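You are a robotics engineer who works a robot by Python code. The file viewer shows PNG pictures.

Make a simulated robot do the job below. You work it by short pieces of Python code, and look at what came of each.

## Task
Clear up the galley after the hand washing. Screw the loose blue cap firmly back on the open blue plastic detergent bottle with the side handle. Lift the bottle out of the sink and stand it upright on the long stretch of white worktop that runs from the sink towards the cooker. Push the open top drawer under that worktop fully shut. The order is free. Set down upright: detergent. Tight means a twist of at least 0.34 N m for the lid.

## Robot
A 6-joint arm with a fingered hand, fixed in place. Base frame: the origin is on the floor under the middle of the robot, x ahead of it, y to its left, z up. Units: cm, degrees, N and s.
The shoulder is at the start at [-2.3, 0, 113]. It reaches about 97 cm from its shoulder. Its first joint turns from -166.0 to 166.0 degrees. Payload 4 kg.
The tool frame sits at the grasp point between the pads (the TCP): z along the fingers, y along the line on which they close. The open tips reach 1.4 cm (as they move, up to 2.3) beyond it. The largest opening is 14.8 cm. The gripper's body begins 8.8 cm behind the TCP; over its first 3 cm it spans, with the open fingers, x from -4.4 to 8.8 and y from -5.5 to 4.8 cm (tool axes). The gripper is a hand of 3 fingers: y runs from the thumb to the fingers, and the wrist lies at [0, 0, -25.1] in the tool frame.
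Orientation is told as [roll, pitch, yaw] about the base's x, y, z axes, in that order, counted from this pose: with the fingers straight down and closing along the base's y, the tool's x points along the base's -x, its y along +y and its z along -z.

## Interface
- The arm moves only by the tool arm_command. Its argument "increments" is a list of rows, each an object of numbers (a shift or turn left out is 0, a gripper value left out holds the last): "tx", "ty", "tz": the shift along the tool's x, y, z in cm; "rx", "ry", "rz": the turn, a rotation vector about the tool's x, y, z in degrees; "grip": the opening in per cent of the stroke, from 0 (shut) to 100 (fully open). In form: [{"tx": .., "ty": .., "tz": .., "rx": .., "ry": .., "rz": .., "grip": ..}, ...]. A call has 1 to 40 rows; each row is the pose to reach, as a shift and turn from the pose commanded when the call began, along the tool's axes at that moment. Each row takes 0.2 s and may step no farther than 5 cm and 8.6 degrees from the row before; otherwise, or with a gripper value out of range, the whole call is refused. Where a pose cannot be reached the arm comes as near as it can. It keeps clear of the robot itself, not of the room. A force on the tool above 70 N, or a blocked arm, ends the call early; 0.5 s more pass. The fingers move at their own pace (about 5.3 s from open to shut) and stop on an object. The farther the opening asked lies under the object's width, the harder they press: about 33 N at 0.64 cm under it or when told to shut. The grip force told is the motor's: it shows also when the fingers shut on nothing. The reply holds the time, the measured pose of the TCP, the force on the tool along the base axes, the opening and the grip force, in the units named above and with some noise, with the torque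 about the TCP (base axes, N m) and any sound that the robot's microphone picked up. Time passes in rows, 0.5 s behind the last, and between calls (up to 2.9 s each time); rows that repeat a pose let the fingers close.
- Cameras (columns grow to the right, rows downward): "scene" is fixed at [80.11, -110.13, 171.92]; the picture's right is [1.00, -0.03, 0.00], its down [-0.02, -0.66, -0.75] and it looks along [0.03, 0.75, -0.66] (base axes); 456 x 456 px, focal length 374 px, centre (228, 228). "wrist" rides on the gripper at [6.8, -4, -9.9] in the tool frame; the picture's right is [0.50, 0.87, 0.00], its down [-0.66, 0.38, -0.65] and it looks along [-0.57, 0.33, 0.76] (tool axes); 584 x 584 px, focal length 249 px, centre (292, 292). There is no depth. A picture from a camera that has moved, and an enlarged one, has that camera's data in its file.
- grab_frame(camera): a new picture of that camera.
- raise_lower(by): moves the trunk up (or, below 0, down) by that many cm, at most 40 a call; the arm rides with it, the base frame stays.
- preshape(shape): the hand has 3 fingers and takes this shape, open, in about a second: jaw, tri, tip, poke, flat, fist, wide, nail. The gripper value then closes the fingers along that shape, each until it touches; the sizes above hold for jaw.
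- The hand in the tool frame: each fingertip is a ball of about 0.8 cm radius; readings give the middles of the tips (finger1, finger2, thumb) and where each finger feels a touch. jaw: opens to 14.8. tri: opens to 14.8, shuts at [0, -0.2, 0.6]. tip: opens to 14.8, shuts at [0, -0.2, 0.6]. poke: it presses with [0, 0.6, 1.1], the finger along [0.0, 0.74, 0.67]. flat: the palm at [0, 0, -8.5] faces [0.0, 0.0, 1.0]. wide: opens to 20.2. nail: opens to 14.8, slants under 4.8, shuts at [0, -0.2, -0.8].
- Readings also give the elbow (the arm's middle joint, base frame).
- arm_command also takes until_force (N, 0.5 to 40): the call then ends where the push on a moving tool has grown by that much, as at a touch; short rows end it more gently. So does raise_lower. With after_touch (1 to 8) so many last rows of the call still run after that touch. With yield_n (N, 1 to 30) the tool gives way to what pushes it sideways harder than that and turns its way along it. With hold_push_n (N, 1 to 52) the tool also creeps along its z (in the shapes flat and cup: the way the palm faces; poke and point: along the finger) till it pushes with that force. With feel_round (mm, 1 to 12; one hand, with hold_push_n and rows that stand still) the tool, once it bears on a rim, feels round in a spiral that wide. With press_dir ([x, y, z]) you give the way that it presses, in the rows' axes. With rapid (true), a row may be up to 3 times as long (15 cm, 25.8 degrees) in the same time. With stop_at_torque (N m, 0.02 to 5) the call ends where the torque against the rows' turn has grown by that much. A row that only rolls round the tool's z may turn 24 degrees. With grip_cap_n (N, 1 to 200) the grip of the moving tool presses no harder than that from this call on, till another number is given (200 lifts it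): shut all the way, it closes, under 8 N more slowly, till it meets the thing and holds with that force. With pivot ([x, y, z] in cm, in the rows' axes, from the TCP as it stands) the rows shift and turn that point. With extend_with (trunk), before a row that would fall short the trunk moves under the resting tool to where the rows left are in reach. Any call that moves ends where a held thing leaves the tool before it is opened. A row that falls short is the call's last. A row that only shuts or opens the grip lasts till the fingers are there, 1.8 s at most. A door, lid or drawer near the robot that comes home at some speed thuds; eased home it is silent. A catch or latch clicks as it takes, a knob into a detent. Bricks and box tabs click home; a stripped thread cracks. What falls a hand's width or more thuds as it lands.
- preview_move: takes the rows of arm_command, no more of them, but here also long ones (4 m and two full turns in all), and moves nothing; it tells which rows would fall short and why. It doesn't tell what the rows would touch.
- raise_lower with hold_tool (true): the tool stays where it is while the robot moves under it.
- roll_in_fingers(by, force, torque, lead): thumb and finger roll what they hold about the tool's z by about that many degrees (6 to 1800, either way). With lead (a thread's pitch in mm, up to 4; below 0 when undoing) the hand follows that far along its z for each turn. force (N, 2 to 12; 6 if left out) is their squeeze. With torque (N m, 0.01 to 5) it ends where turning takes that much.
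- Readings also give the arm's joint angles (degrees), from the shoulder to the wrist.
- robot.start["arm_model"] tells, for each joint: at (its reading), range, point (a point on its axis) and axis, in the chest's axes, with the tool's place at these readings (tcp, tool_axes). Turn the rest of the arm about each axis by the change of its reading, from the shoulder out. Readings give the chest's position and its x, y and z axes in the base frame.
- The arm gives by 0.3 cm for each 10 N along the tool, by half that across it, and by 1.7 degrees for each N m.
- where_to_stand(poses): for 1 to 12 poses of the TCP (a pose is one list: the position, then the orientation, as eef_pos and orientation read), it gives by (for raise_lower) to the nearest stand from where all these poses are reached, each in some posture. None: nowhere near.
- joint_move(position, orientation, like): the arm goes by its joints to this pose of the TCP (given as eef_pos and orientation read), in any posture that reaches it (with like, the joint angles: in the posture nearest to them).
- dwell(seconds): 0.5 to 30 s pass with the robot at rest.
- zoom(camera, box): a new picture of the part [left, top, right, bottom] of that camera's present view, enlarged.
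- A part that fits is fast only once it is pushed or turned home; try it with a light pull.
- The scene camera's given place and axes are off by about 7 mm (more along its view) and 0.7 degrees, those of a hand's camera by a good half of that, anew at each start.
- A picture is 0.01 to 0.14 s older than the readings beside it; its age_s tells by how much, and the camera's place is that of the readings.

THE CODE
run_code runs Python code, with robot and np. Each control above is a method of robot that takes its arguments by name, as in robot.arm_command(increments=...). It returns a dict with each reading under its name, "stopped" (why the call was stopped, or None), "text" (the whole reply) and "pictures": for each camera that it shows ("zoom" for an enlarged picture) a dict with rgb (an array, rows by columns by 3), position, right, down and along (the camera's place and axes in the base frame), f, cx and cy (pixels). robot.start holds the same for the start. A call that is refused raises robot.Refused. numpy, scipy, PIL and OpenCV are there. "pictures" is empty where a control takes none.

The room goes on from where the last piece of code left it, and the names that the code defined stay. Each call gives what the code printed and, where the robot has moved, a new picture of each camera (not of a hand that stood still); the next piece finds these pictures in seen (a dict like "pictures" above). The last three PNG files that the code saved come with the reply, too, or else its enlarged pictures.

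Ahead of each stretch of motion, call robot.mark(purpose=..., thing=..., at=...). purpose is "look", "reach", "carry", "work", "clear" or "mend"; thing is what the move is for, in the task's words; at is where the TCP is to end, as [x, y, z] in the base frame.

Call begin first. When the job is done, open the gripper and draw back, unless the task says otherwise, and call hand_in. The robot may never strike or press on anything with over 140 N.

Request:
begin()

```text
The code runs in /workdir/runs/start0.
time_s: 0.0
eef_pos: [35.92, -22.31, 121.87]
orientation: [-0.1, 0.0, 0.0]
ft_force: [0.3, -0.9, 1.0]
wrist_torque: [0.03, -0.02, -0.02]
width: 14.79
grasp_force: 0.0
shape: jaw
fingertips: [[7.1, 4.07, 0.58], [-7.09, 4.08, 0.58], [0.04, -8.18, 0.59]]
joint angles: [33.5, 2.6, 0.0, 91.5, 4.1, 79.8, -124.0]
elbow: [7.19, -2.96, 149.36]
trunk travel left (down, up): [-27.9, 3.8]
chest position: [-5.28, 0.03, 113.45]
chest axes: [[0.9918, -0.0002, -0.1277], [0.0002, 1.0, 0.0], [0.1277, 0.0, 0.9918]]
at 0 s; pictures: scene, wrist
```

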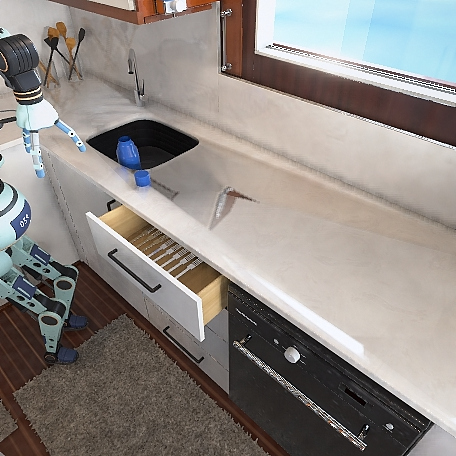

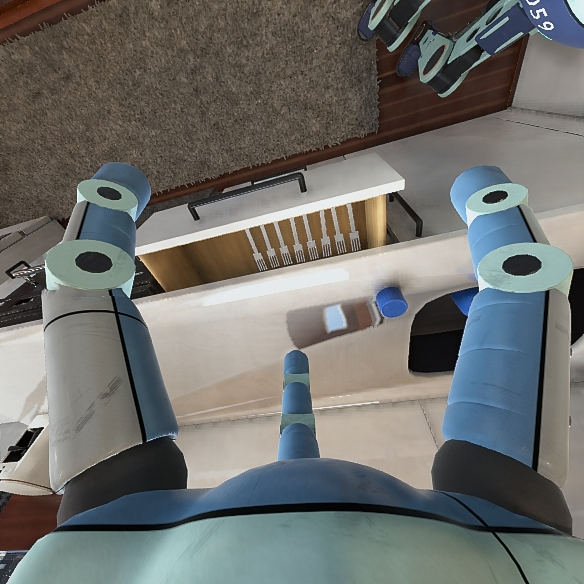

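```python
import json
from PIL import Image
s=robot.start
for k,v in s.items():
    if k not in('pictures','text'): print(k,v)
for c,p in s['pictures'].items():
    print(c,{k:v for k,v in p.items() if k!='rgb'})
z1=robot.zoom(camera='scene',box=[90,115,180,205])
print(z1['text']); print({k:v for k,v in z1['pictures']['zoom'].items() if k!='rgb'}, z1['pictures']['zoom']['rgb'].shape)
z2=robot.zoom(camera='wrist',box=[360,250,500,390])
z3=robot.zoom(camera='scene',box=[60,160,260,360])
```

```text
stopped None
time_s 0.0
eef_pos [35.92, -22.31, 121.87]
orientation [-0.1, 0.0, 0.0]
ft_force [0.3, -0.9, 1.0]
wrist_torque [0.03, -0.02, -0.02]
width 14.79
grasp_force 0.0
shape jaw
fingertips [[7.1, 4.07, 0.58], [-7.09, 4.08, 0.58], [0.04, -8.18, 0.59]]
joint angles [33.5, 2.6, 0.0, 91.5, 4.1, 79.8, -124.0]
elbow [7.19, -2.96, 149.36]
trunk travel left (down, up) [-27.9, 3.8]
chest position [-5.28, 0.03, 113.45]
chest axes [[0.9918, -0.0002, -0.1277], [0.0002, 1.0, 0.0], [0.1277, 0.0, 0.9918]]
arm_model {'at': [33.49, 2.62, 0.0, 91.47, 4.12, 79.79, -123.99], 'range': [[-164.0, 164.0], [-84.0, 118.0], [0.0, 0.0], [2.0, 147.0], [-164.0, 164.0], [-115.0, 115.0], [-172.0, 172.0]], 'point': [[3.0, 0.0, -16.75], [3.0, 0.0, 0.0], [3.43, -0.28, 11.22], [7.59, -3.04, 37.23], [17.02, -9.28, 40.23], [36.57, -22.21, 38.56], [37.47, -22.21, 31.61]], 'axis': [[0.0, 0.0, -1.0], [0.5518, 0.834, 0.0], [0.0, 0.0, 0.0], [0.5518, 0.834, 0.0], [0.8318, -0.5504, -0.0713], [0.5547, 0.829, 0.0717], [0.1281, 0.0, -0.9918]], 'slides': [False, False, False, False, False, False, False], 'tcp': [39.78, -22.21, 13.7], 'tool_axes': [[-0.9918, 0.0002, -0.1281], [0.0002, 1.0, 0.0], [0.1281, 0.0, -0.9918]]}
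scene {'position': array([  80.11, -110.13,  171.92]), 'right': array([ 0.9994, -0.0334,  0.    ]), 'down': array([-0.0222, -0.6637, -0.7477]), 'along': array([ 0.025 ,  0.7472, -0.6641]), 'f': 373.9, 'cx': 228.0, 'cy': 228.0, 'age_s': 0.045}
wrist {'position': array([ 28.95, -26.05, 131.71]), 'right': array([-5.006e-01,  8.657e-01, -2.000e-04]), 'down': array([0.6556, 0.3793, 0.6529]), 'along': array([ 0.5653,  0.3267, -0.7575]), 'f': 249.4, 'cx': 292.0, 'cy': 292.0, 'age_s': 0.052}
5.07 times; it has an f, cx and cy of its own
{'position': array([  80.11, -110.13,  171.92]), 'right': array([ 0.9994, -0.0334,  0.    ]), 'down': array([-0.0222, -0.6637, -0.7477]), 'along': array([ 0.025 ,  0.7472, -0.6641]), 'f': 1894.2, 'cx': 699.2, 'cy': 572.5, 'age_s': 0.045} (456, 456, 3)
at 0 s; pictures: 002_zoom.png, 003_zoom.png, 004_zoom.png
```

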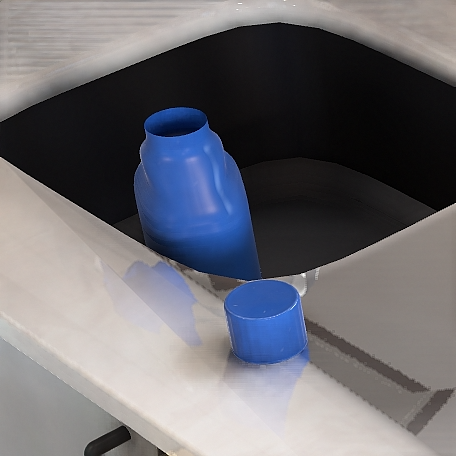

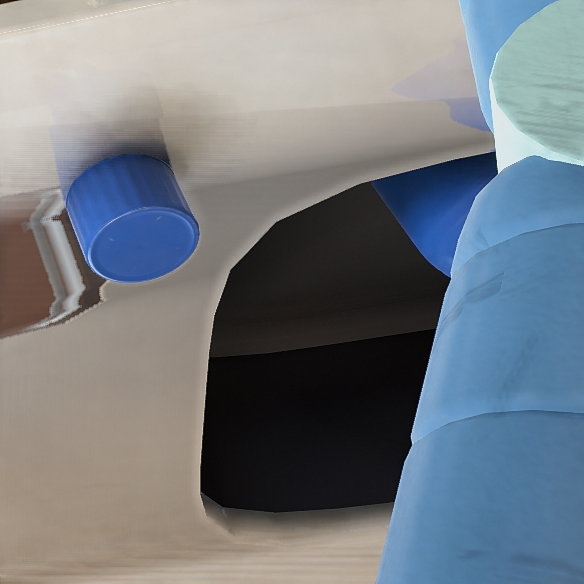

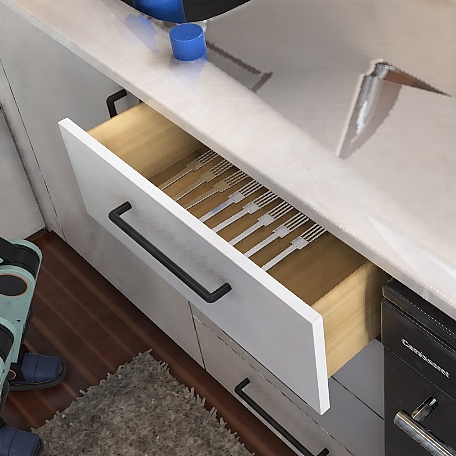

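```python
from scipy.spatial.transform import Rotation as Rot
import cv2
def ray(p,u,v):
    d=p['along']+p['right']*(u-p['cx'])/p['f']+p['down']*(v-p['cy'])/p['f']
    return np.array(p['position'],float),d/np.linalg.norm(d)
def tri(*obs):
    A=np.zeros((3,3));b=np.zeros(3);rs=[]
    for p,u,v in obs:
        o,d=ray(p,u,v);M=np.eye(3)-np.outer(d,d);A+=M;b+=M@o;rs.append((o,M))
    x=np.linalg.solve(A,b)
    return x.round(2),[round(float(np.linalg.norm(M@(x-o))),2) for o,M in rs]
def onz(p,u,v,z):
    o,d=ray(p,u,v);return (o+d*(z-o[2])/d[2]).round(2)
def proj(p,X):
    d=np.array(X,float)-p['position'];zz=d@p['along']
    return np.stack([p['cx']+p['f']*(d@p['right'])/zz,p['cy']+p['f']*(d@p['down'])/zz],-1)
S0=s['pictures']['scene'];W0=s['pictures']['wrist']
Z1=z1['pictures']['zoom'];Z2=z2['pictures']['zoom'];Z3=z3['pictures']['zoom']
print('cap top',tri((Z1,262,299),(Z2,142,245)))
print('drawer top outer corner sink side',tri((Z3,59,123),(W0,404,180)))
print('drawer top corner inner',tri((Z3,68,118),(W0,404,189)))
print('handle corners',tri((Z3,111,216),(W0,301,176)),tri((Z3,210,299),(W0,190,206)))
z4=robot.zoom(camera='wrist',box=[110,120,430,440]);Z4=z4['pictures']['zoom']
z5=robot.zoom(camera='scene',box=[104,128,164,188]);Z5=z5['pictures']['zoom']
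z6=robot.zoom(camera='scene',box=[0,0,228,228]);Z6=z6['pictures']['zoom']
```

```text
cap top (array([51.08, 12.61, 92.12]), [0.39, 0.39])
drawer top outer corner sink side (array([31.01, -1.17, 83.67]), [0.06, 0.06])
drawer top corner inner (array([3.218e+01, 3.000e-02, 8.370e+01]), [0.05, 0.05])
handle corners (array([ 41.29, -16.8 ,  77.65]), [0.0, 0.0]) (array([ 58.54, -34.5 ,  78.58]), [0.19, 0.19])
at 0 s; pictures: 005_zoom.png, 006_zoom.png, 007_zoom.png
```

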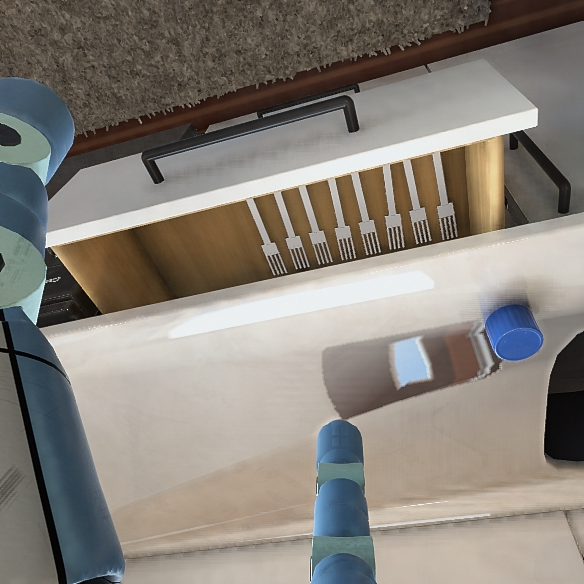

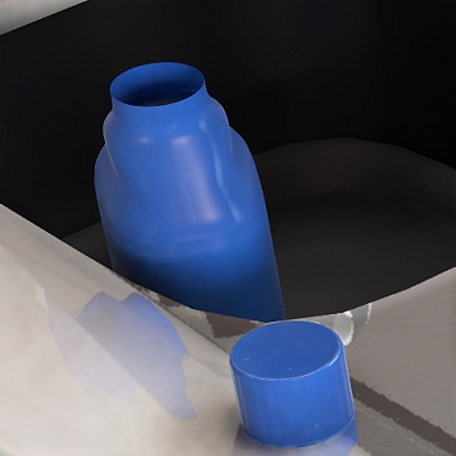

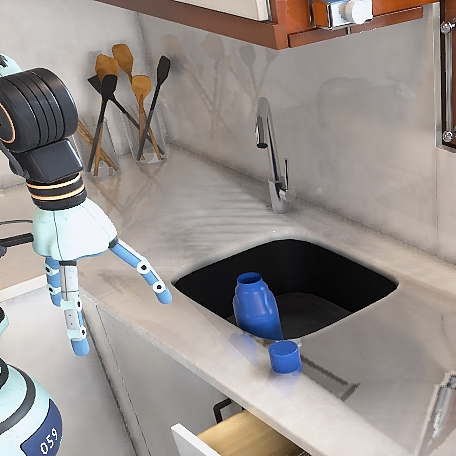

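```python
for z in (87.5,88,88.5):
    print(z,'wrist',[onz(Z2,*q,z)[:2].tolist() for q in [(490,153),(360,184),(277,222),(230,270),(215,312),(201,490),(222,508),(275,513),(390,504)]])
    print(z,'scene',[onz(Z1,*q,z)[:2].tolist() for q in [(0,157),(150,248),(195,270),(250,280),(300,274),(345,259),(455,203)]])
print('sink',[onz(Z6,*q,88)[:2].tolist() for q in [(172,284),(190,272),(272,240),(288,238),(310,242),(385,275),(398,285),(392,293)]])
print('tap base',onz(Z6,281,210,88))
for z in (90,92,94,96,98,100): print('neck',onz(Z1,176,122,z))
print('cap base',onz(Z1,270,343,88),onz(Z2,120,190,88))
R0=np.diag([-1.,1,-1])
def RM(o): return Rot.from_euler('xyz',o,degrees=True).as_matrix()@R0
def EU(R): return Rot.from_matrix(R@R0.T).as_euler('xyz',degrees=True)
last=dict(robot.start)
def show(r):
    global last
    last=r
    print({k:r[k] for k in r if k not in('pictures','text','chest axes','trunk travel left (down, up)')})
def rows_for(poses,p0=None,Rs=None):
    p0=np.array(last['eef_pos']) if p0 is None else np.array(p0); Rs=RM(last['orientation']) if Rs is None else Rs
    rows=[];prev=np.zeros(3)
    for q in poses:
        t=Rs.T@(np.array(q[0])-p0); rv=Rot.from_matrix(Rs.T@q[1]).as_rotvec(degrees=True)
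        n=np.linalg.norm(rv)
        if n>1e-6:
            alt=rv*(n-360)/n
            if np.linalg.norm(alt-prev)<np.linalg.norm(rv-prev): rv=alt
        prev=rv
        d=dict(tx=t[0],ty=t[1],tz=t[2],rx=rv[0],ry=rv[1],rz=rv[2])
        if len(q)>2 and q[2] is not None: d['grip']=q[2]
        rows.append({k:round(float(v),3) for k,v in d.items()})
    return rows
def path(p1,o1,via=(),grip=None,v=3.0,w=7.0,n=None):
    # Bezier path with eased timing
    from math import comb
    p0=np.array(last['eef_pos']);Rs=RM(last['orientation']);R1=RM(o1) if np.ndim(o1)==1 else o1
    P=np.array([p0,*via,p1],float);m=len(P)-1
    tt=np.linspace(0,1,400);B=sum(comb(m,i)*((1-tt)**(m-i)*tt**i)[:,None]*P[i] for i in range(m+1))
    L=np.r_[0,np.cumsum(np.linalg.norm(np.diff(B,axis=0),axis=1))]
    rv=Rot.from_matrix(Rs.T@R1).as_rotvec()
    if n is None: n=int(max(3,np.ceil(1.3*L[-1]/v),np.ceil(1.3*np.degrees(np.linalg.norm(rv))/w)))
    x=(np.arange(n)+.5)/n; vel=np.minimum(1,np.minimum(x,1-x)/0.22); ss=np.cumsum(vel)/vel.sum()
    out=[]
    for a in ss:
        pt=np.array([np.interp(a*L[-1],L,B[:,k]) for k in range(3)]) if L[-1]>1e-6 else p0
        out.append((pt,Rs@Rot.from_rotvec(rv*a).as_matrix(),grip))
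    return rows_for(out)
rows=path([49,6,110],[0,0,55],via=[[44,-6,120]])
print(len(rows));print(robot.preview_move(increments=rows)['text'])
print(robot.where_to_stand(poses=[[51,12.6,90,0,0,80],[43,25,97,0,0,100],[72,-5,115,0,0,-120],[43,25,120,0,0,-120]])['text'])
```

```text
87.5 wrist [[39.21, 29.1], [44.3, 24.83], [48.68, 23.15], [52.88, 23.9], [56.03, 26.05], [70.83, 40.64], [71.79, 43.95], [70.22, 48.08], [64.9, 54.72]]
87.5 scene [[22.88, 42.66], [39.01, 26.98], [43.3, 23.48], [48.02, 21.83], [51.96, 22.59], [55.39, 24.74], [63.9, 33.38]]
88 wrist [[39.09, 28.47], [44.12, 24.25], [48.46, 22.59], [52.61, 23.34], [55.73, 25.46], [70.35, 39.89], [71.3, 43.16], [69.75, 47.24], [64.5, 53.81]]
88 scene [[23.22, 41.76], [39.25, 26.17], [43.52, 22.69], [48.21, 21.05], [52.13, 21.81], [55.54, 23.94], [64.0, 32.53]]
88.5 wrist [[38.97, 27.85], [43.95, 23.68], [48.23, 22.03], [52.34, 22.77], [55.42, 24.87], [69.88, 39.13], [70.82, 42.37], [69.29, 46.4], [64.09, 52.9]]
88.5 scene [[23.56, 40.85], [39.5, 25.36], [43.74, 21.9], [48.4, 20.27], [52.3, 21.02], [55.69, 23.15], [64.09, 31.68]]
sink [[20.51, 45.49], [23.29, 51.1], [39.93, 67.25], [43.79, 68.25], [49.57, 65.82], [68.9, 48.13], [72.03, 43.31], [70.78, 39.71]]
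tap base [39.64 85.24 88.  ]
neck [38.71 43.89 90.  ]
neck [39.72 40.13 92.  ]
neck [40.73 36.37 94.  ]
neck [41.74 32.61 96.  ]
neck [42.75 28.85 98.  ]
neck [ 43.76  25.09 100.  ]
cap base [51.03 12.08 88.  ] [51.17 12.97 88.  ]
15
every row is in reach
fingertips at the last pose, as now bent (base frame): [[41.6, 2.7, 109.5], [49.7, 14.3, 109.5], [55.7, 1.4, 109.5]]
by: None
at 0 s; pictures: scene, wrist
```

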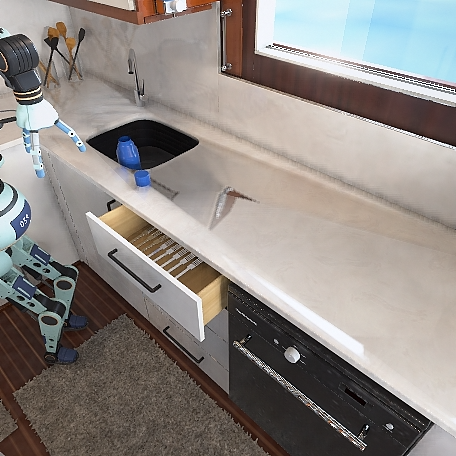

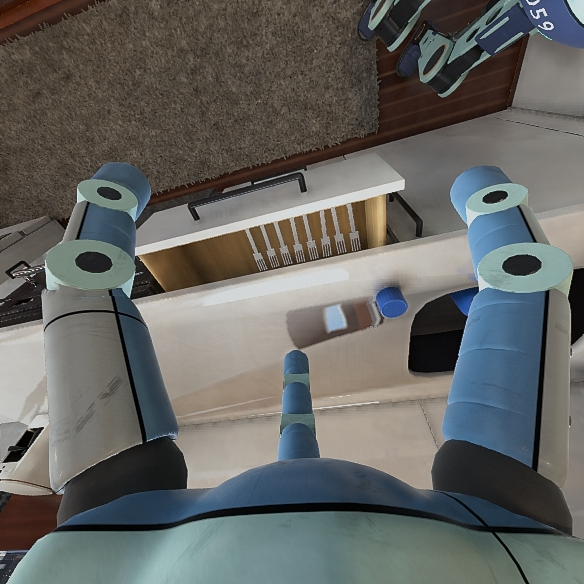

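```python
for q in [[51,12.6,90,0,0,80],[41.5,33,97,0,0,100],[41.5,33,120,0,0,-120],[72,-5,115,0,0,-120],[66,0,116,0,0,-120],[64,4,118,0,0,-120],[68,-3,113,0,0,-120],[66,0,116,0,0,180]]:
    print(q,robot.where_to_stand(poses=[q])['text'])
U=np.array([0.712,-0.702,0]);N=np.array([0.702,0.712,0])
for nm,q in [('front edge',(228,281)),('front edge',(430,420)),('wall',(300,168)),('wall',(440,232))]:
    x=onz(S0,*q,88);print(nm,x,x@U,x@N)
for z in (130,135,140,145):
    x=onz(S0,140,24,z);y=onz(S0,215,6,z);print(z,x,round(x@U,1),round(x@N,1),y,round(y@U,1),round(y@N,1))
for x in ([41.5,33,0],[51,12.6,0],[31,-1.2,0],[41.3,-16.8,0],[58.5,-34.5,0],[66,0,0],[64,32.5,0]): print(x,np.array(x)@U,np.array(x)@N)
print(onz(Z3,313,323,83.7))
```

```text
[51, 12.6, 90, 0, 0, 80] by: 0.0
[41.5, 33, 97, 0, 0, 100] by: 0.0
[41.5, 33, 120, 0, 0, -120] by: 0.0
[72, -5, 115, 0, 0, -120] by: None
[66, 0, 116, 0, 0, -120] by: None
[64, 4, 118, 0, 0, -120] by: None
[68, -3, 113, 0, 0, -120] by: None
[66, 0, 116, 0, 0, 180] by: None
front edge [ 82.49 -38.96  88.  ] 86.08279999999999 30.168459999999996
front edge [124.43 -79.03  88.  ] 144.07322 31.080499999999994
wall [114.2   20.55  88.  ] 66.8843 94.8
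wall [153.96 -20.08  88.  ] 123.71567999999999 93.78296
130 [ 47.69  72.7  130.  ] -17.1 85.2 [ 80.76 107.4  130.  ] -17.9 133.2
135 [ 51.56  50.89 135.  ] 1.0 72.4 [ 80.69  81.45 135.  ] 0.3 114.6
140 [ 55.42  29.08 140.  ] 19.0 59.6 [ 80.61  55.51 140.  ] 18.4 96.1
145 [ 59.29   7.28 145.  ] 37.1 46.8 [ 80.53  29.56 145.  ] 36.6 77.6
[41.5, 33, 0] 6.382 52.629
[51, 12.6, 0] 27.4668 44.773199999999996
[31, -1.2, 0] 22.9144 20.907600000000002
[41.3, -16.8, 0] 41.1992 17.030999999999995
[58.5, -34.5, 0] 65.871 16.503
[66, 0, 0] 46.992 46.331999999999994
[64, 32.5, 0] 22.753 68.068
[ 73.43 -42.82  83.7 ]
at 0 s; pictures: scene, wrist
```

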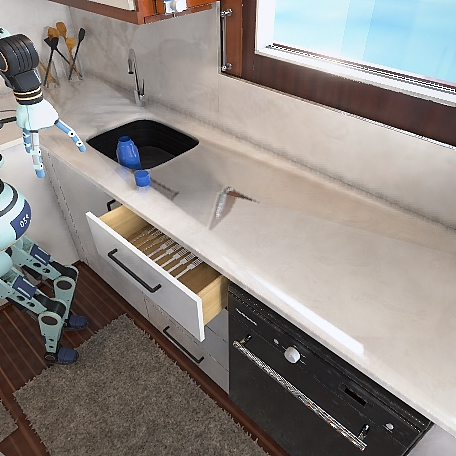

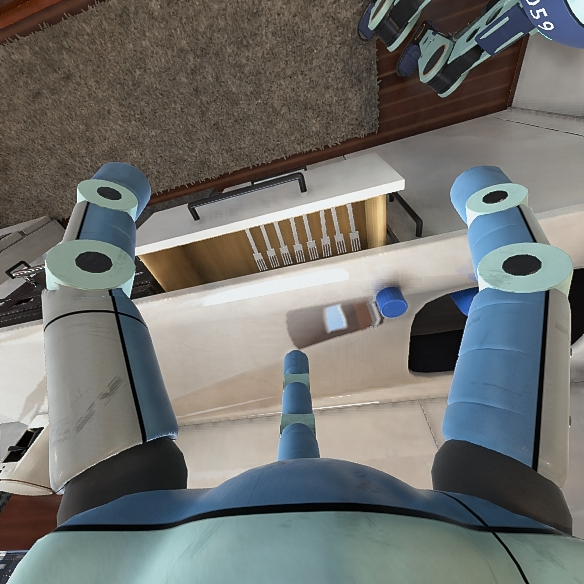

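```python
robot.mark(purpose='reach',thing='blue cap',at=[51.1,12.8,90.8])
r=robot.arm_command(increments=path([49.5,8,108],[0,0,62],via=[[45,-4,120]]));show(r)
W1=r['pictures']['wrist']
print(proj(W1,[[51.1,12.8,92],[41.5,33,96]]))
def zoomat(cam,p,X,h):
    u,v=proj(p,X);n=p['rgb'].shape[0]
    u=int(np.clip(round(u),h,n-h));v=int(np.clip(round(v),h,n-h))
    return robot.zoom(camera=cam,box=[u-h,v-h,u+h,v+h])['pictures']['zoom']
C1=zoomat('wrist',W1,[51.1,12.8,91],55);B1=zoomat('wrist',W1,[41.5,33,90],70)
```

```text
{'stopped': None, 'time_s': 3.6, 'eef_pos': [49.52, 7.98, 108.13], 'orientation': [-0.3, 0.0, 62.1], 'ft_force': [1.0, 1.0, -0.6], 'wrist_torque': [0.0, -0.02, -0.01], 'width': 14.79, 'grasp_force': 0.0, 'shape': 'jaw', 'fingertips': [[7.1, 4.07, 0.58], [-7.09, 4.08, 0.58], [0.04, -8.18, 0.59]], 'joint angles': [-9.5, 18.5, 0.0, 90.5, -1.6, 63.5, -142.1], 'elbow': [17.39, 2.55, 145.12], "joints allow a turn about the tool's z of": [310.0, -30.0], 'chest position': [-5.29, 0.03, 113.45]}
Traceback (most recent call last):
  File "code5", line 4, in <module>
    W1=r['pictures']['wrist']
       ~~~~~~~~~~~~~^^^^^^^^^
KeyError: 'wrist'
at 4 s; pictures: scene, wrist
```

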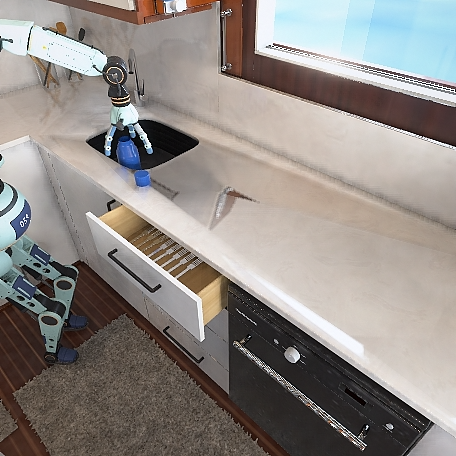

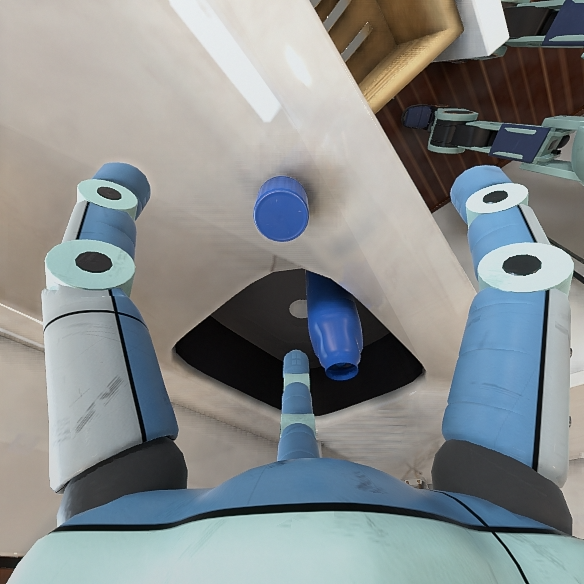

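```python
W1=seen['wrist'];S1=seen['scene']
print(proj(W1,[[51.1,12.8,92],[41.5,33,96]]))
def zoomat(cam,p,X,h):
    u,v=proj(p,X);n=p['rgb'].shape[0]
    u=int(np.clip(round(u),h,n-h));v=int(np.clip(round(v),h,n-h))
    return robot.zoom(camera=cam,box=[u-h,v-h,u+h,v+h])['pictures']['zoom']
C1=zoomat('wrist',W1,[51.1,12.8,91],50);B1=zoomat('wrist',W1,[41.5,33,87],70)
SZ1=robot.zoom(camera='scene',box=[85,105,175,195])['pictures']['zoom']
```

```text
[[276.57436525 225.44986992]
 [338.23162124 362.54612521]]
at 4 s; pictures: 022_zoom.png, 023_zoom.png, 024_zoom.png
```

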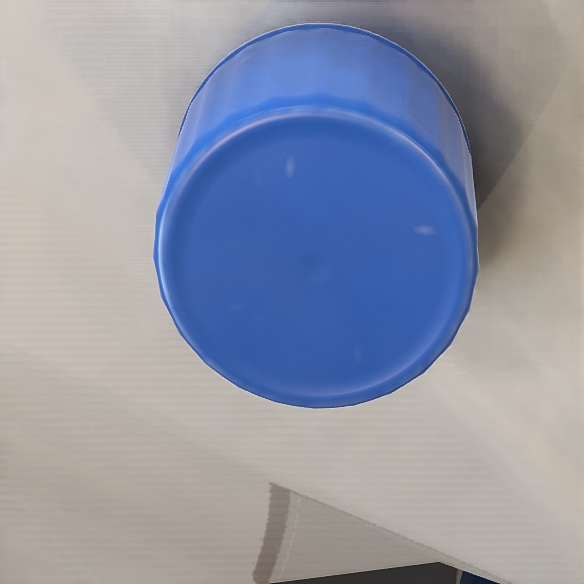

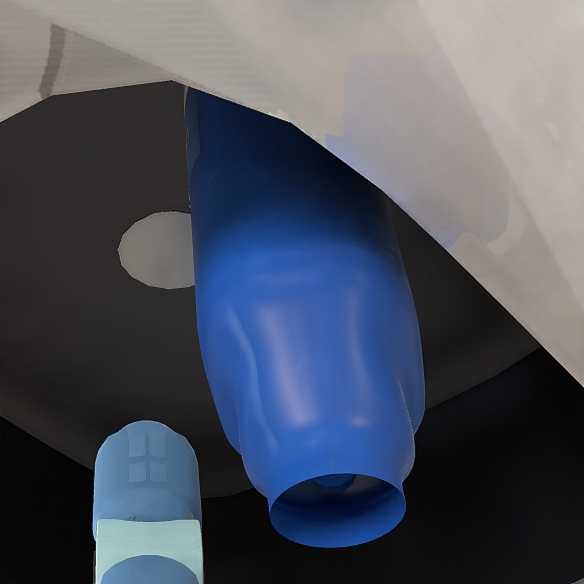

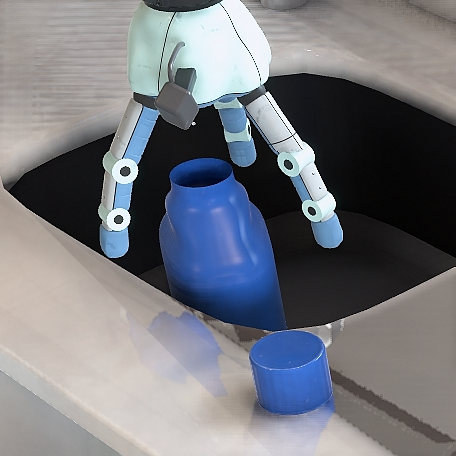

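```python
print('cap ww',tri((Z2,142,245),(C1,316,265)),'cap ws',tri((Z1,262,299),(C1,316,265)))
print('neck',tri((Z1,176,122),(B1,338,512)))
def tips(r): return np.array(r['eef_pos'])+np.array(r['fingertips'])@RM(r['orientation']).T
r1=dict(last)
print(proj(SZ1,tips(last)));print(proj(W1,tips(last)))
print(proj(Z6,tips(s)))
for p,rr in((W0,s),(W1,r1)):
    R=RM(rr['orientation']);print(R.T@(p['position']-rr['eef_pos']),R.T@p['right'],R.T@p['along'])
print('sink vertex',tri((Z2,277,222),(B1,172,80)),tri((Z2,360,184),(B1,292,122)),tri((Z2,230,270),(B1,55,96)))
print('sink vertex',tri((Z1,250,280),(B1,172,80)),tri((Z1,195,270),(B1,292,122)),tri((Z1,300,274),(B1,55,96)))
print('drawer',tri((Z4,537,108),(W1,508,33)),tri((Z4,537,126),(W1,492,54)))
D1=robot.zoom(camera='wrist',box=[400,0,540,140])['pictures']['zoom']
K1=robot.zoom(camera='wrist',box=[160,200,440,480])['pictures']['zoom']
```

```text
cap ww (array([50.41, 11.08, 94.01]), [0.19, 0.19]) cap ws (array([50.83, 11.91, 92.04]), [0.24, 0.24])
neck (array([35.92, 53.64, 84.78]), [0.17, 0.17])
[[107.84465271 227.21027284]
 [237.23315865 137.19980843]
 [320.74064792 219.10972344]]
[[463.49970806 194.98414636]
 [291.10858847 364.33133378]
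 [119.1061308  193.93604377]]
[[ 53.830167   293.24151974]
 [159.86931707 291.45065938]
 [ 75.22004838 342.06979532]]
[ 6.97       -3.75716833 -9.83345748] [ 0.5006      0.86569903 -0.00131093] [-0.5653      0.32802159  0.75692865]
[ 6.75975603 -3.86798627 -9.77988142] [5.01627240e-01 8.65146541e-01 5.70131819e-04] [-0.56607674  0.32756226  0.75639526]
sink vertex (array([47.61, 20.07, 90.04]), [0.2, 0.2]) (array([43.46, 21.61, 90.06]), [0.2, 0.2]) (array([51.47, 20.69, 90.19]), [0.14, 0.14])
sink vertex (array([47.77, 21.82, 87.41]), [0.25, 0.25]) (array([43.18, 23.31, 87.58]), [0.16, 0.16]) (array([51.83, 22.71, 87.35]), [0.12, 0.12])
drawer (array([31.03, -3.17, 86.9 ]), [0.37, 0.37]) (array([32.05, -1.94, 87.23]), [0.16, 0.16])
at 4 s; pictures: 025_zoom.png, 026_zoom.png
```

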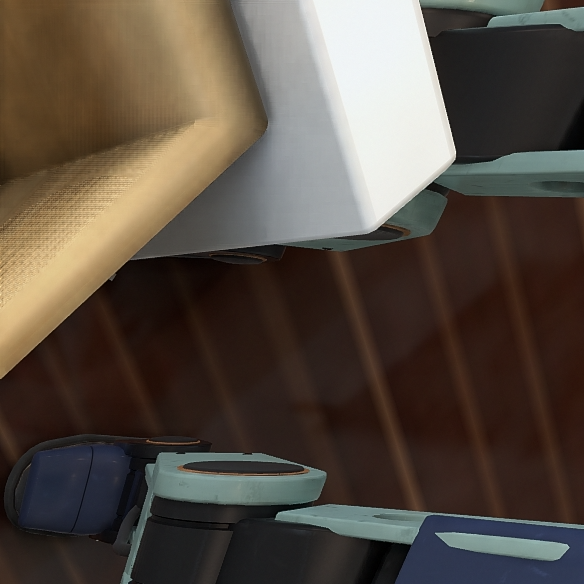

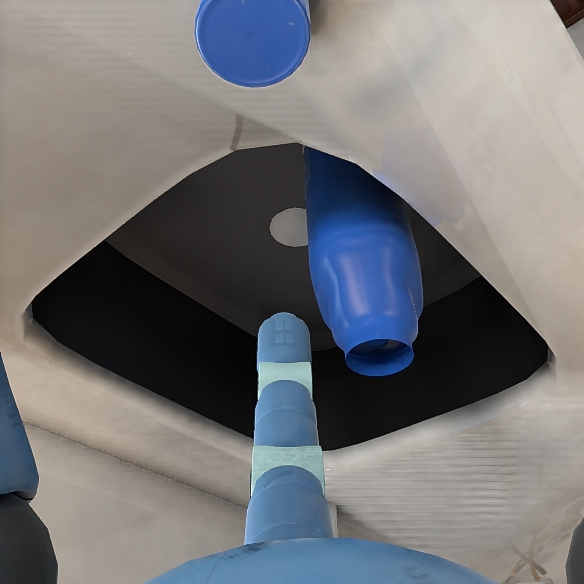

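```python
from scipy.optimize import least_squares
def isscene(p): return np.allclose(p['position'],S0['position'],atol=.05)
def corr(p,x):
    c=x[:6] if isscene(p) else x[6:12]
    A=np.stack([p['right'],p['down'],p['along']],1);A2=A@Rot.from_rotvec(np.radians(c[3:])).as_matrix()
    q=dict(p);q['position']=np.array(p['position'])+A@c[:3];q['right'],q['down'],q['along']=A2.T;return q
PT={'cap':[(Z1,262,299),(Z2,142,245),(C1,316,265)],
'v1':[(Z2,277,222),(B1,172,80),(Z1,250,280)],'v2':[(Z2,360,184),(B1,292,122),(Z1,195,270)],'v3':[(Z2,230,270),(B1,55,96),(Z1,300,274)],
'd1':[(Z4,537,108),(D1,455,160),(Z3,59,123)],'d2':[(Z4,537,126),(D1,370,233),(Z3,68,118)]}
KN=[(SZ1,114,245,tips(r1)[0]),(SZ1,243,155,tips(r1)[1]),(SZ1,329,236,tips(r1)[2]),(Z6,57,300,tips(s)[0]),(Z6,165,298,tips(s)[1]),(Z6,81,349,tips(s)[2])]
CI={'neck':[(Z5,[(110,88),(158,62),(205,79),(158,106),(125,71),(190,66),(127,103),(192,96)]),(B1,[(270,514),(406,502),(338,473),(335,548),(290,487),(380,479),(290,539),(385,535)])],
'cap':[(C1,[(154,250),(479,262),(325,408),(207,366),(440,354),(174,318),(390,394)]),(Z5,[(230,355),(288,320),(343,344),(250,330),(325,326)]),(Z2,[(199,232),(135,284),(180,265),(100,273)])]}
def solve(verbose=True):
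    names=list(PT);cn=list(CI)
    x0=np.r_[np.zeros(12),np.concatenate([tri(*PT[k])[0] for k in names]),np.concatenate([CI0[k] for k in cn])]
    def res(x):
        o=list(x[:12]/np.array([.5,.5,.9,.5,.5,.5,.3,.3,.4,.3,.3,.3]))
        for i,k in enumerate(names):
            X=x[12+3*i:15+3*i]
            for p,u,v in PT[k]:
                dist=np.linalg.norm(X-p['position']);sg=np.hypot(2,0 if isscene(p) else p['f']*np.hypot(.05/dist,.0012))
                o+=list((proj(corr(p,x),X)-[u,v])/sg)
        for p,u,v,X in KN: o+=list((proj(corr(p,x),X)-[u,v])/2)
        for i,k in enumerate(cn):
            c=x[12+3*len(names)+4*i:][:4]
            for p,uv in CI[k]:
                q=corr(p,x)
                for u,v in uv:
                    oo,d=ray(q,u,v);X=oo+d*(c[2]-oo[2])/d[2];o.append((np.linalg.norm(X[:2]-c[:2])-c[3])/.12)
        return np.array(o)
    f=least_squares(res,x0,loss='soft_l1');x=f.x;sd=np.sqrt(np.diag(np.linalg.inv(f.jac.T@f.jac)))
    print('cost',f.cost,'cams',x[:12].round(2))
    out={}
    for i,k in enumerate(names): print(k,x[12+3*i:15+3*i].round(2),sd[12+3*i:15+3*i].round(2))
    for i,k in enumerate(cn): j=12+3*len(names)+4*i;print('circle',k,x[j:j+4].round(2),sd[j:j+4].round(2));out[k]=x[j:j+4]
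    return x[:12],out
CI0={'neck':[41.5,33,97,2.4],'cap':[50.5,11,94,2.8]}
CX,circ=solve()
print('cap bottom near edge',onz(corr(C1,CX),322,23,90))
```

```text
cost 8.422915982786495 cams [-0.33  0.17 -0.19  0.44 -0.11  0.4  -0.25  0.22  0.23 -0.12  0.02 -0.21]
cap [50.8  11.37 93.89] [0.13 0.2  0.24]
v1 [47.97 20.32 89.97] [0.14 0.28 0.3 ]
v2 [43.76 21.66 90.2 ] [0.15 0.29 0.31]
v3 [51.85 21.1  89.98] [0.15 0.31 0.31]
d1 [31.25 -2.78 86.6 ] [0.16 0.12 0.27]
d2 [32.44 -1.6  86.66] [0.16 0.12 0.28]
circle neck [40.49 36.51 95.62  2.63] [0.29 0.94 0.54 0.05]
circle cap [50.8  11.39 93.91  2.76] [0.12 0.19 0.19 0.06]
cap bottom near edge [50.89  8.52 90.  ]
at 4 s; pictures: none, as the robot has not moved
```

```python
robot.mark(purpose='reach',thing='blue cap',at=[50.8,11.35,92.8])
r=robot.arm_command(increments=path([50.8,11.35,99],[0,0,65],via=[[50.8,11.35,105]],grip=62,n=8));show(r);r2=r
W2=robot.grab_frame(camera='wrist')['pictures']['wrist']
C2=zoomat('wrist',W2,[50.8,11.35,93],65);B2=zoomat('wrist',W2,[40.5,36,92],55)
SZ2=robot.zoom(camera='scene',box=[95,115,185,205])['pictures']['zoom']
```

```text
{'stopped': None, 'time_s': 5.5, 'eef_pos': [50.94, 11.56, 98.91], 'orientation': [-0.1, 0.0, 64.8], 'ft_force': [0.5, 0.6, -0.5], 'wrist_torque': [0.02, -0.01, -0.02], 'width': 9.16, 'grasp_force': 0.1, 'shape': 'jaw', 'fingertips': [[4.61, 2.67, 0.57], [-4.53, 2.73, 0.57], [-0.07, -5.44, 0.56]], 'joint angles': [-12.7, 27.5, 0.0, 92.0, -2.0, 53.4, -141.0], 'elbow': [21.59, 4.5, 141.58], "joints allow a turn about the tool's z of": [310.0, -30.0], 'chest position': [-5.29, 0.03, 113.45]}
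at 6 s; pictures: scene, wrist, 029_zoom.png, 030_zoom.png, 031_zoom.png
```

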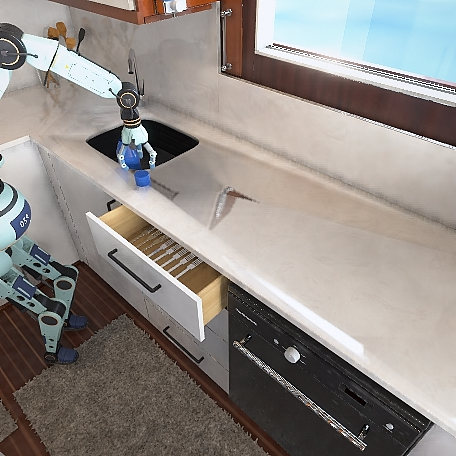

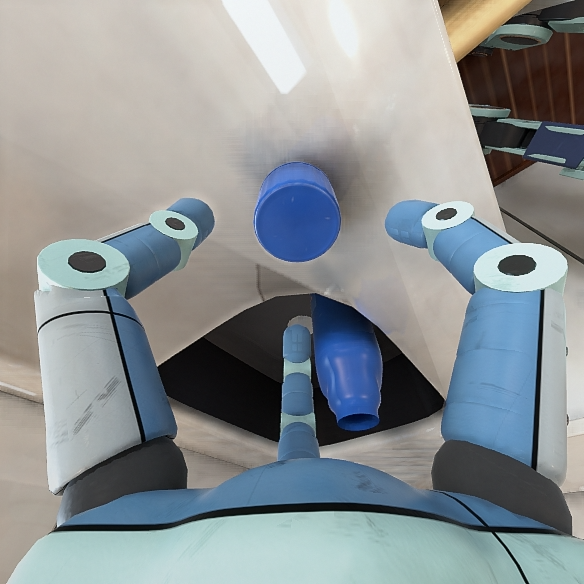

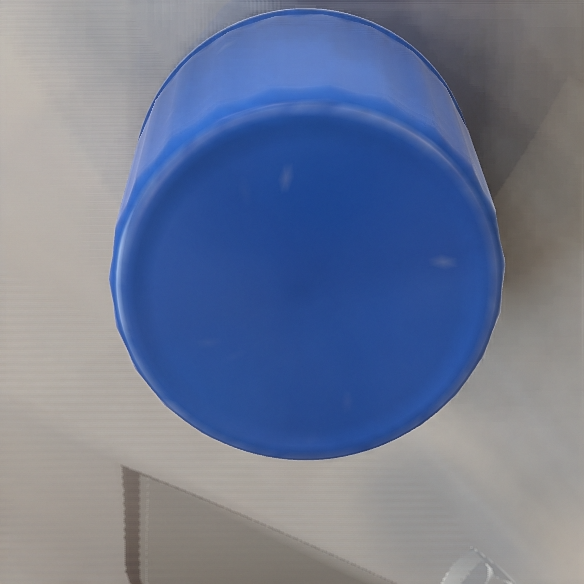

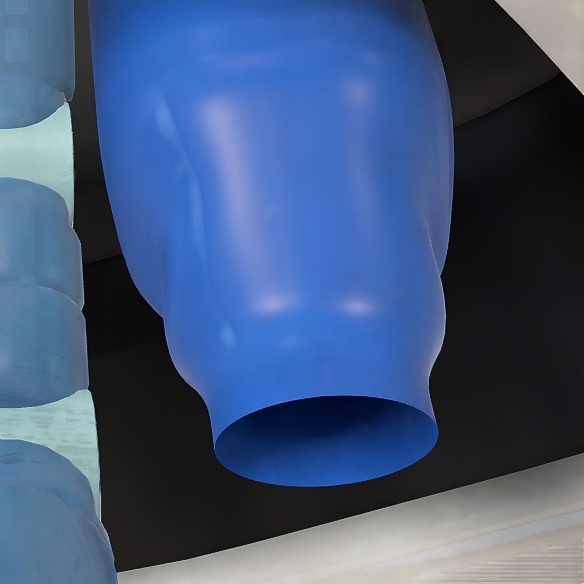

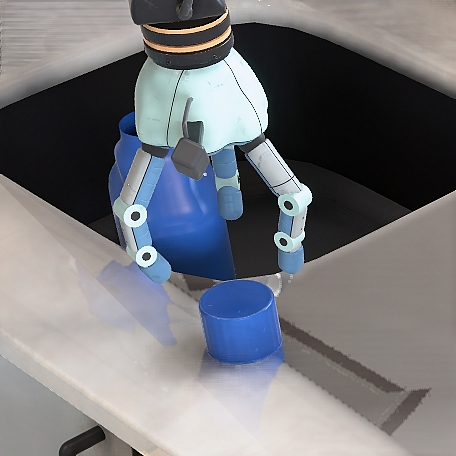

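```python
PT['m1']=[(C1,290,166),(C2,287,178)];PT['m2']=[(C1,425,231),(C2,443,262)]
CI['cap'].append((C2,[(109,282),(505,260),(305,460),(175,408),(440,409),(128,350),(484,350)]))
CI['neck'].append((B2,[(215,450),(438,432),(335,395),(315,487),(250,412),(405,402),(245,477),(405,466)]))
KN+=[(SZ2,160,272,tips(r2)[0]),(SZ2,231,210,tips(r2)[1]),(SZ2,290,263,tips(r2)[2])]
CX,circ=solve()
print('cap bottom near edge',onz(corr(C2,CX),308,8,90),tri((corr(C2,CX),308,8),(corr(C1,CX),322,23)))
for i in range(4):
    g=robot.grab_frame(camera='wrist');print({k:v for k,v in g.items() if k not in('pictures',)},g['pictures']['wrist']['position'])
```

```text
cost 11.178888638041736 cams [-0.29  0.3  -0.3   0.49 -0.1   0.42 -0.28  0.26  0.23 -0.09  0.03 -0.2 ]
cap [50.83 11.4  93.88] [0.11 0.19 0.23]
v1 [48.   20.35 89.98] [0.12 0.26 0.28]
v2 [43.78 21.68 90.22] [0.14 0.27 0.29]
v3 [51.88 21.14 89.98] [0.14 0.29 0.29]
d1 [31.26 -2.76 86.61] [0.14 0.11 0.25]
d2 [32.45 -1.59 86.67] [0.14 0.11 0.26]
m1 [51.28  9.77 93.68] [0.11 0.43 1.03]
m2 [48.96 10.8  93.63] [0.13 0.33 0.66]
circle neck [40.64 36.16 95.87  2.62] [0.15 0.24 0.18 0.03]
circle cap [50.83 11.38 93.93  2.77] [0.1  0.18 0.16 0.05]
cap bottom near edge [51.07  8.53 90.  ] (array([50.98,  8.91, 88.58]), [0.05, 0.05])
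{'stopped': None, 'text': 'taken', 'taken': ''} [ 51.57   3.73 108.79]
{'stopped': None, 'text': 'taken', 'taken': ''} [ 51.57   3.73 108.79]
{'stopped': None, 'text': 'taken', 'taken': ''} [ 51.57   3.73 108.79]
{'stopped': None, 'text': 'taken', 'taken': ''} [ 51.57   3.73 108.79]
at 6 s; pictures: none, as the robot has not moved
```

```python
robot.mark(purpose='reach',thing='blue cap',at=[50.83,11.38,92.8])
rows=path([50.83,11.38,92.8],[0,0,65],grip=48,n=6)
rows+= [dict(rows[-1],grip=0)]
r=robot.arm_command(increments=rows);show(r);r3=r;print(r['text'])
```

```text
{'stopped': None, 'time_s': 8.5, 'eef_pos': [50.6, 11.41, 92.84], 'orientation': [0.2, -0.2, 65.1], 'ft_force': [-0.4, 0.2, 0.5], 'wrist_torque': [0.03, 0.0, 0.0], 'width': 5.3, 'grasp_force': 33.0, 'shape': 'jaw', 'fingertips': [[3.02, 1.68, 0.51], [-2.85, 1.72, 0.58], [-0.02, -3.1, 0.5]], 'touch': [[2.59, 1.43, 0.52], [-2.44, 1.36, 0.45], [-0.04, -2.8, 0.51]], 'joint angles': [-12.3, 32.6, 0.0, 94.7, -1.7, 45.7, -141.7], 'elbow': [24.25, 4.69, 139.35], "joints allow a turn about the tool's z of": [310.0, -30.0], 'chest position': [-5.28, 0.03, 113.45]}
time_s: 8.5
eef_pos: [50.6, 11.41, 92.84]
orientation: [0.2, -0.2, 65.1]
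ft_force: [-0.4, 0.2, 0.5]
wrist_torque: [0.03, 0.0, 0.0]
width: 5.3
grasp_force: 33.0
shape: jaw
fingertips: [[3.02, 1.68, 0.51], [-2.85, 1.72, 0.58], [-0.02, -3.1, 0.5]]
touch: [[2.59, 1.43, 0.52], [-2.44, 1.36, 0.45], [-0.04, -2.8, 0.51]]
joint angles: [-12.3, 32.6, 0.0, 94.7, -1.7, 45.7, -141.7]
elbow: [24.25, 4.69, 139.35]
joints allow a turn about the tool's z of: [310.0, -30.0]
trunk travel left (down, up): [-27.9, 3.8]
chest position: [-5.28, 0.03, 113.45]
chest axes: [[0.9918, 0.0, -0.1277], [0.0, 1.0, 0.0], [0.1277, 0.0, 0.9918]]
at 9 s; pictures: scene, wrist
```

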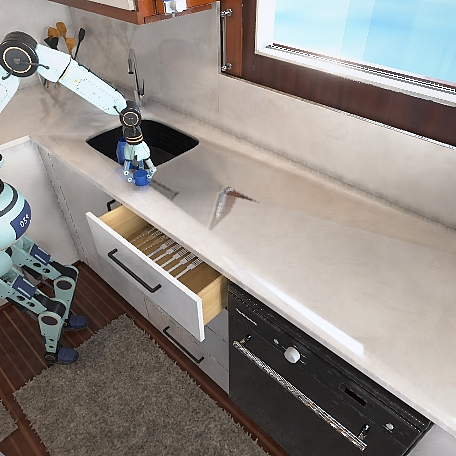

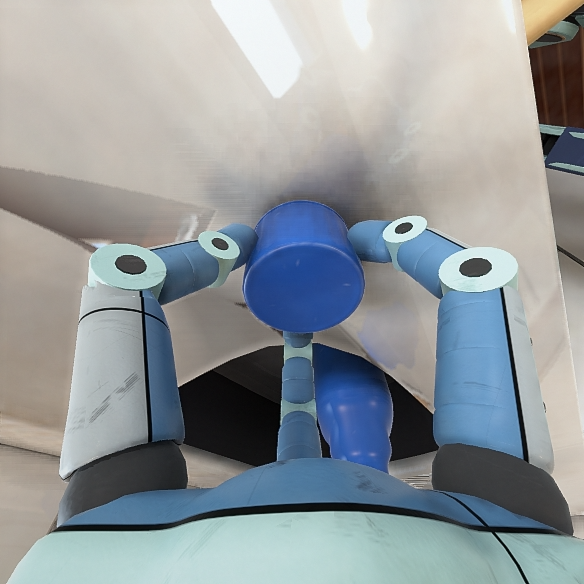

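```python
AM=s['arm_model']
def FK(r):
    q=np.array(r['joint angles'])-AM['at'];R=np.eye(3);t=np.zeros(3)
    for i in range(7):
        a=np.array(AM['axis'][i])
        if not a.any():continue
        Ri=Rot.from_rotvec(a/np.linalg.norm(a)*np.radians(q[i])).as_matrix();p=np.array(AM['point'][i])
        t=t+R@(p-Ri@p);R=R@Ri
    C=np.array(r['chest axes']).T
    return r['chest position']+C@(R@AM['tcp']+t), Rot.from_matrix(C@R@np.array(AM['tool_axes']).T).as_matrix()
W3=seen['wrist']
for p,rr in((W0,s),(W1,r1),(W2,r2),(W3,r3)):
    P,R=FK(rr);print(P.round(2),EU(R).round(2),rr['eef_pos'],(R.T@(p['position']-P)).round(2),(R.T@p['along']).round(4))
C3=robot.zoom(camera='wrist',box=[215,180,390,355])['pictures']['zoom']
rows=path([41.2,34.8,107],[0,0,115],via=[[50.6,11.4,106],[46,23,109]])
print(len(rows),robot.preview_move(increments=rows)['text'])
```

```text
[ 35.89 -22.19 121.96] [-0.01  0.   -0.02] [35.92, -22.31, 121.87] [ 6.94 -3.86 -9.75] [-0.5653  0.327   0.7574]
[ 49.55   8.11 108.22] [-3.700e-01  1.000e-02  6.223e+01] [49.52, 7.98, 108.13] [ 6.89 -3.9  -9.69] [-0.567   0.3271  0.7559]
[50.84 11.59 99.06] [3.00e-02 2.00e-02 6.48e+01] [50.94, 11.56, 98.91] [ 6.81 -4.   -9.73] [-0.5666  0.328   0.7559]
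[50.6  11.49 92.85] [ 0.33 -0.18 65.1 ] [50.6, 11.41, 92.84] [ 6.83 -4.01 -9.87] [-0.5658  0.3266  0.7571]
15 every row is in reach
fingertips at the last pose, as now bent (base frame): [[41.0, 31.3, 106.5], [38.5, 36.7, 106.5], [44.1, 36.1, 106.5]]
at 9 s; pictures: scene, wrist, 039_zoom.png
```

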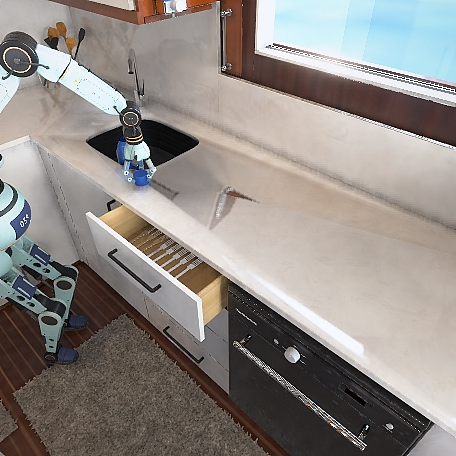

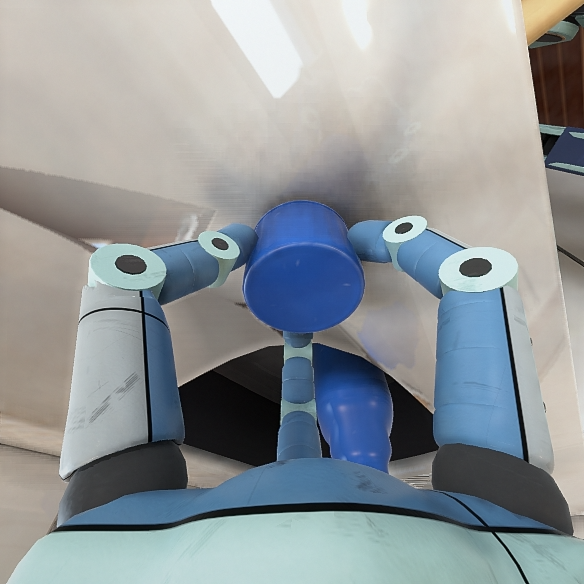

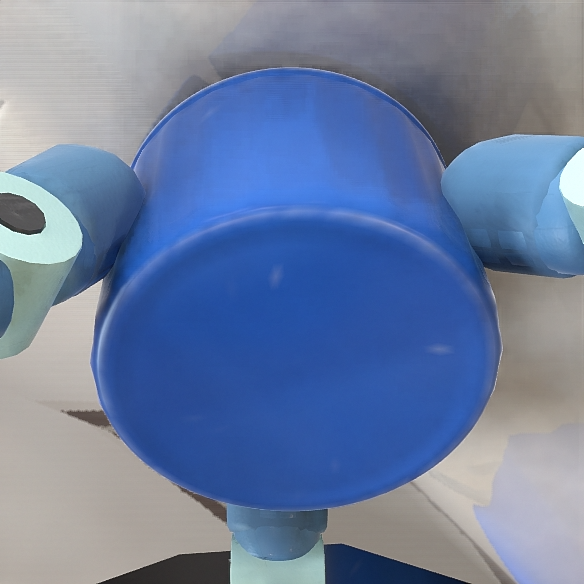

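```python
Sc=corr(S0,CX)
for nm,q in [('front edge',(228,281)),('front edge',(430,420))]:
    x=onz(Sc,*q,87);print(nm,x,x@U,x@N)
for nm,q in [('wall',(300,163)),('wall',(440,225)),('wall',(215,125))]:
    x=onz(Sc,*q,90);print(nm,x,x@U,x@N)
for z in (136,138,140,142,144):
    x=onz(corr(Z6,CX),280,49,z);y=onz(corr(Z6,CX),425,17,z);print(z,x,round(x@U,1),round(x@N,1),y,round(y@U,1),round(y@N,1))
def circfit(p,uv,z,rad=None):
    X=np.array([onz(p,u,v,z)[:2] for u,v in uv])
    c0=X.mean(0)
    f=least_squares(lambda c:np.linalg.norm(X-c[:2],axis=1)-(rad or c[2]),np.r_[c0+p['along'][:2]*2,2.7]);return f.x.round(2),np.abs(f.fun).max().round(2)
q=corr(C3,CX)
print(circfit(q,[(91,360),(502,350),(295,511),(150,465),(440,466),(105,415),(487,412)],93.85))
print(circfit(q,[(292,67),(200,92),(380,91),(145,145),(440,160)],90),circfit(q,[(292,67),(200,92),(380,91),(145,145),(440,160)],90,2.85))
print(tri((corr(C2,CX),443,262),(q,438,349)),tri((corr(C2,CX),287,178),(q,276,277)))
```

```text
front edge [ 81.95 -37.28  87.  ] 84.51895999999999 30.98554
front edge [124.21 -78.51  87.  ] 143.55154 31.296299999999984
wall [114.08  22.83  90.  ] 65.1983 96.33912
wall [153.55 -18.43  90.  ] 122.26546 94.66994000000001
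wall [79.22 59.66 90.  ] 14.523319999999998 98.09035999999999
136 [ 51.25  52.7  136.  ] -0.5 73.5 [ 79.68  79.67 136.  ] 0.8 112.7
138 [ 52.84  43.6  138.  ] 7.0 68.1 [ 79.69  69.08 138.  ] 8.2 105.1
140 [ 54.43  34.51 140.  ] 14.5 62.8 [ 79.69  58.48 140.  ] 15.7 97.6
142 [ 56.02  25.41 142.  ] 22.0 57.4 [ 79.7   47.88 142.  ] 23.1 90.0
144 [ 57.62  16.32 144.  ] 29.6 52.1 [ 79.71  37.28 144.  ] 30.6 82.5
(array([50.35, 11.69,  2.88]), np.float64(0.03))
(array([50.41, 11.5 ,  2.79]), np.float64(0.0)) (array([50.41, 11.57,  2.7 ]), np.float64(0.02))
(array([49.06, 10.12, 94.98]), [0.18, 0.18]) (array([51.13,  9.27, 94.91]), [0.2, 0.2])
at 9 s; pictures: none, as the robot has not moved
```

```python
robot.mark(purpose='carry',thing='blue cap',at=[40.8,36.2,98.5])
r=robot.arm_command(increments=path([40.9,36.2,104],[0,0,117],via=[[50.6,11.4,105],[44,28,108]]));show(r);r4=r
W4=robot.grab_frame(camera='wrist')['pictures']['wrist']
B4=robot.zoom(camera='wrist',box=[235,125,365,255])['pictures']['zoom']
SZ4=robot.zoom(camera='scene',box=[85,95,165,175])['pictures']['zoom']
```

```text
{'stopped': None, 'time_s': 12.0, 'eef_pos': [40.87, 36.12, 104.04], 'orientation': [0.1, -0.3, 116.8], 'ft_force': [-0.5, 0.1, -0.2], 'wrist_torque': [0.01, -0.02, -0.01], 'width': 5.3, 'grasp_force': 32.7, 'shape': 'jaw', 'fingertips': [[3.02, 1.68, 0.51], [-2.83, 1.72, 0.5], [-0.02, -3.1, 0.5]], 'touch': [[2.61, 1.49, 0.47], [-2.37, 1.59, 0.49], [-0.03, -2.71, 0.43]], 'joint angles': [-41.4, 28.4, 0.0, 83.9, -5.2, 62.3, -163.3], 'elbow': [17.39, 14.05, 142.09], "joints allow a turn about the tool's z of": [330.0, -10.0], 'chest position': [-5.28, 0.03, 113.45]}
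at 12 s; pictures: scene, wrist, 044_zoom.png, 045_zoom.png
```

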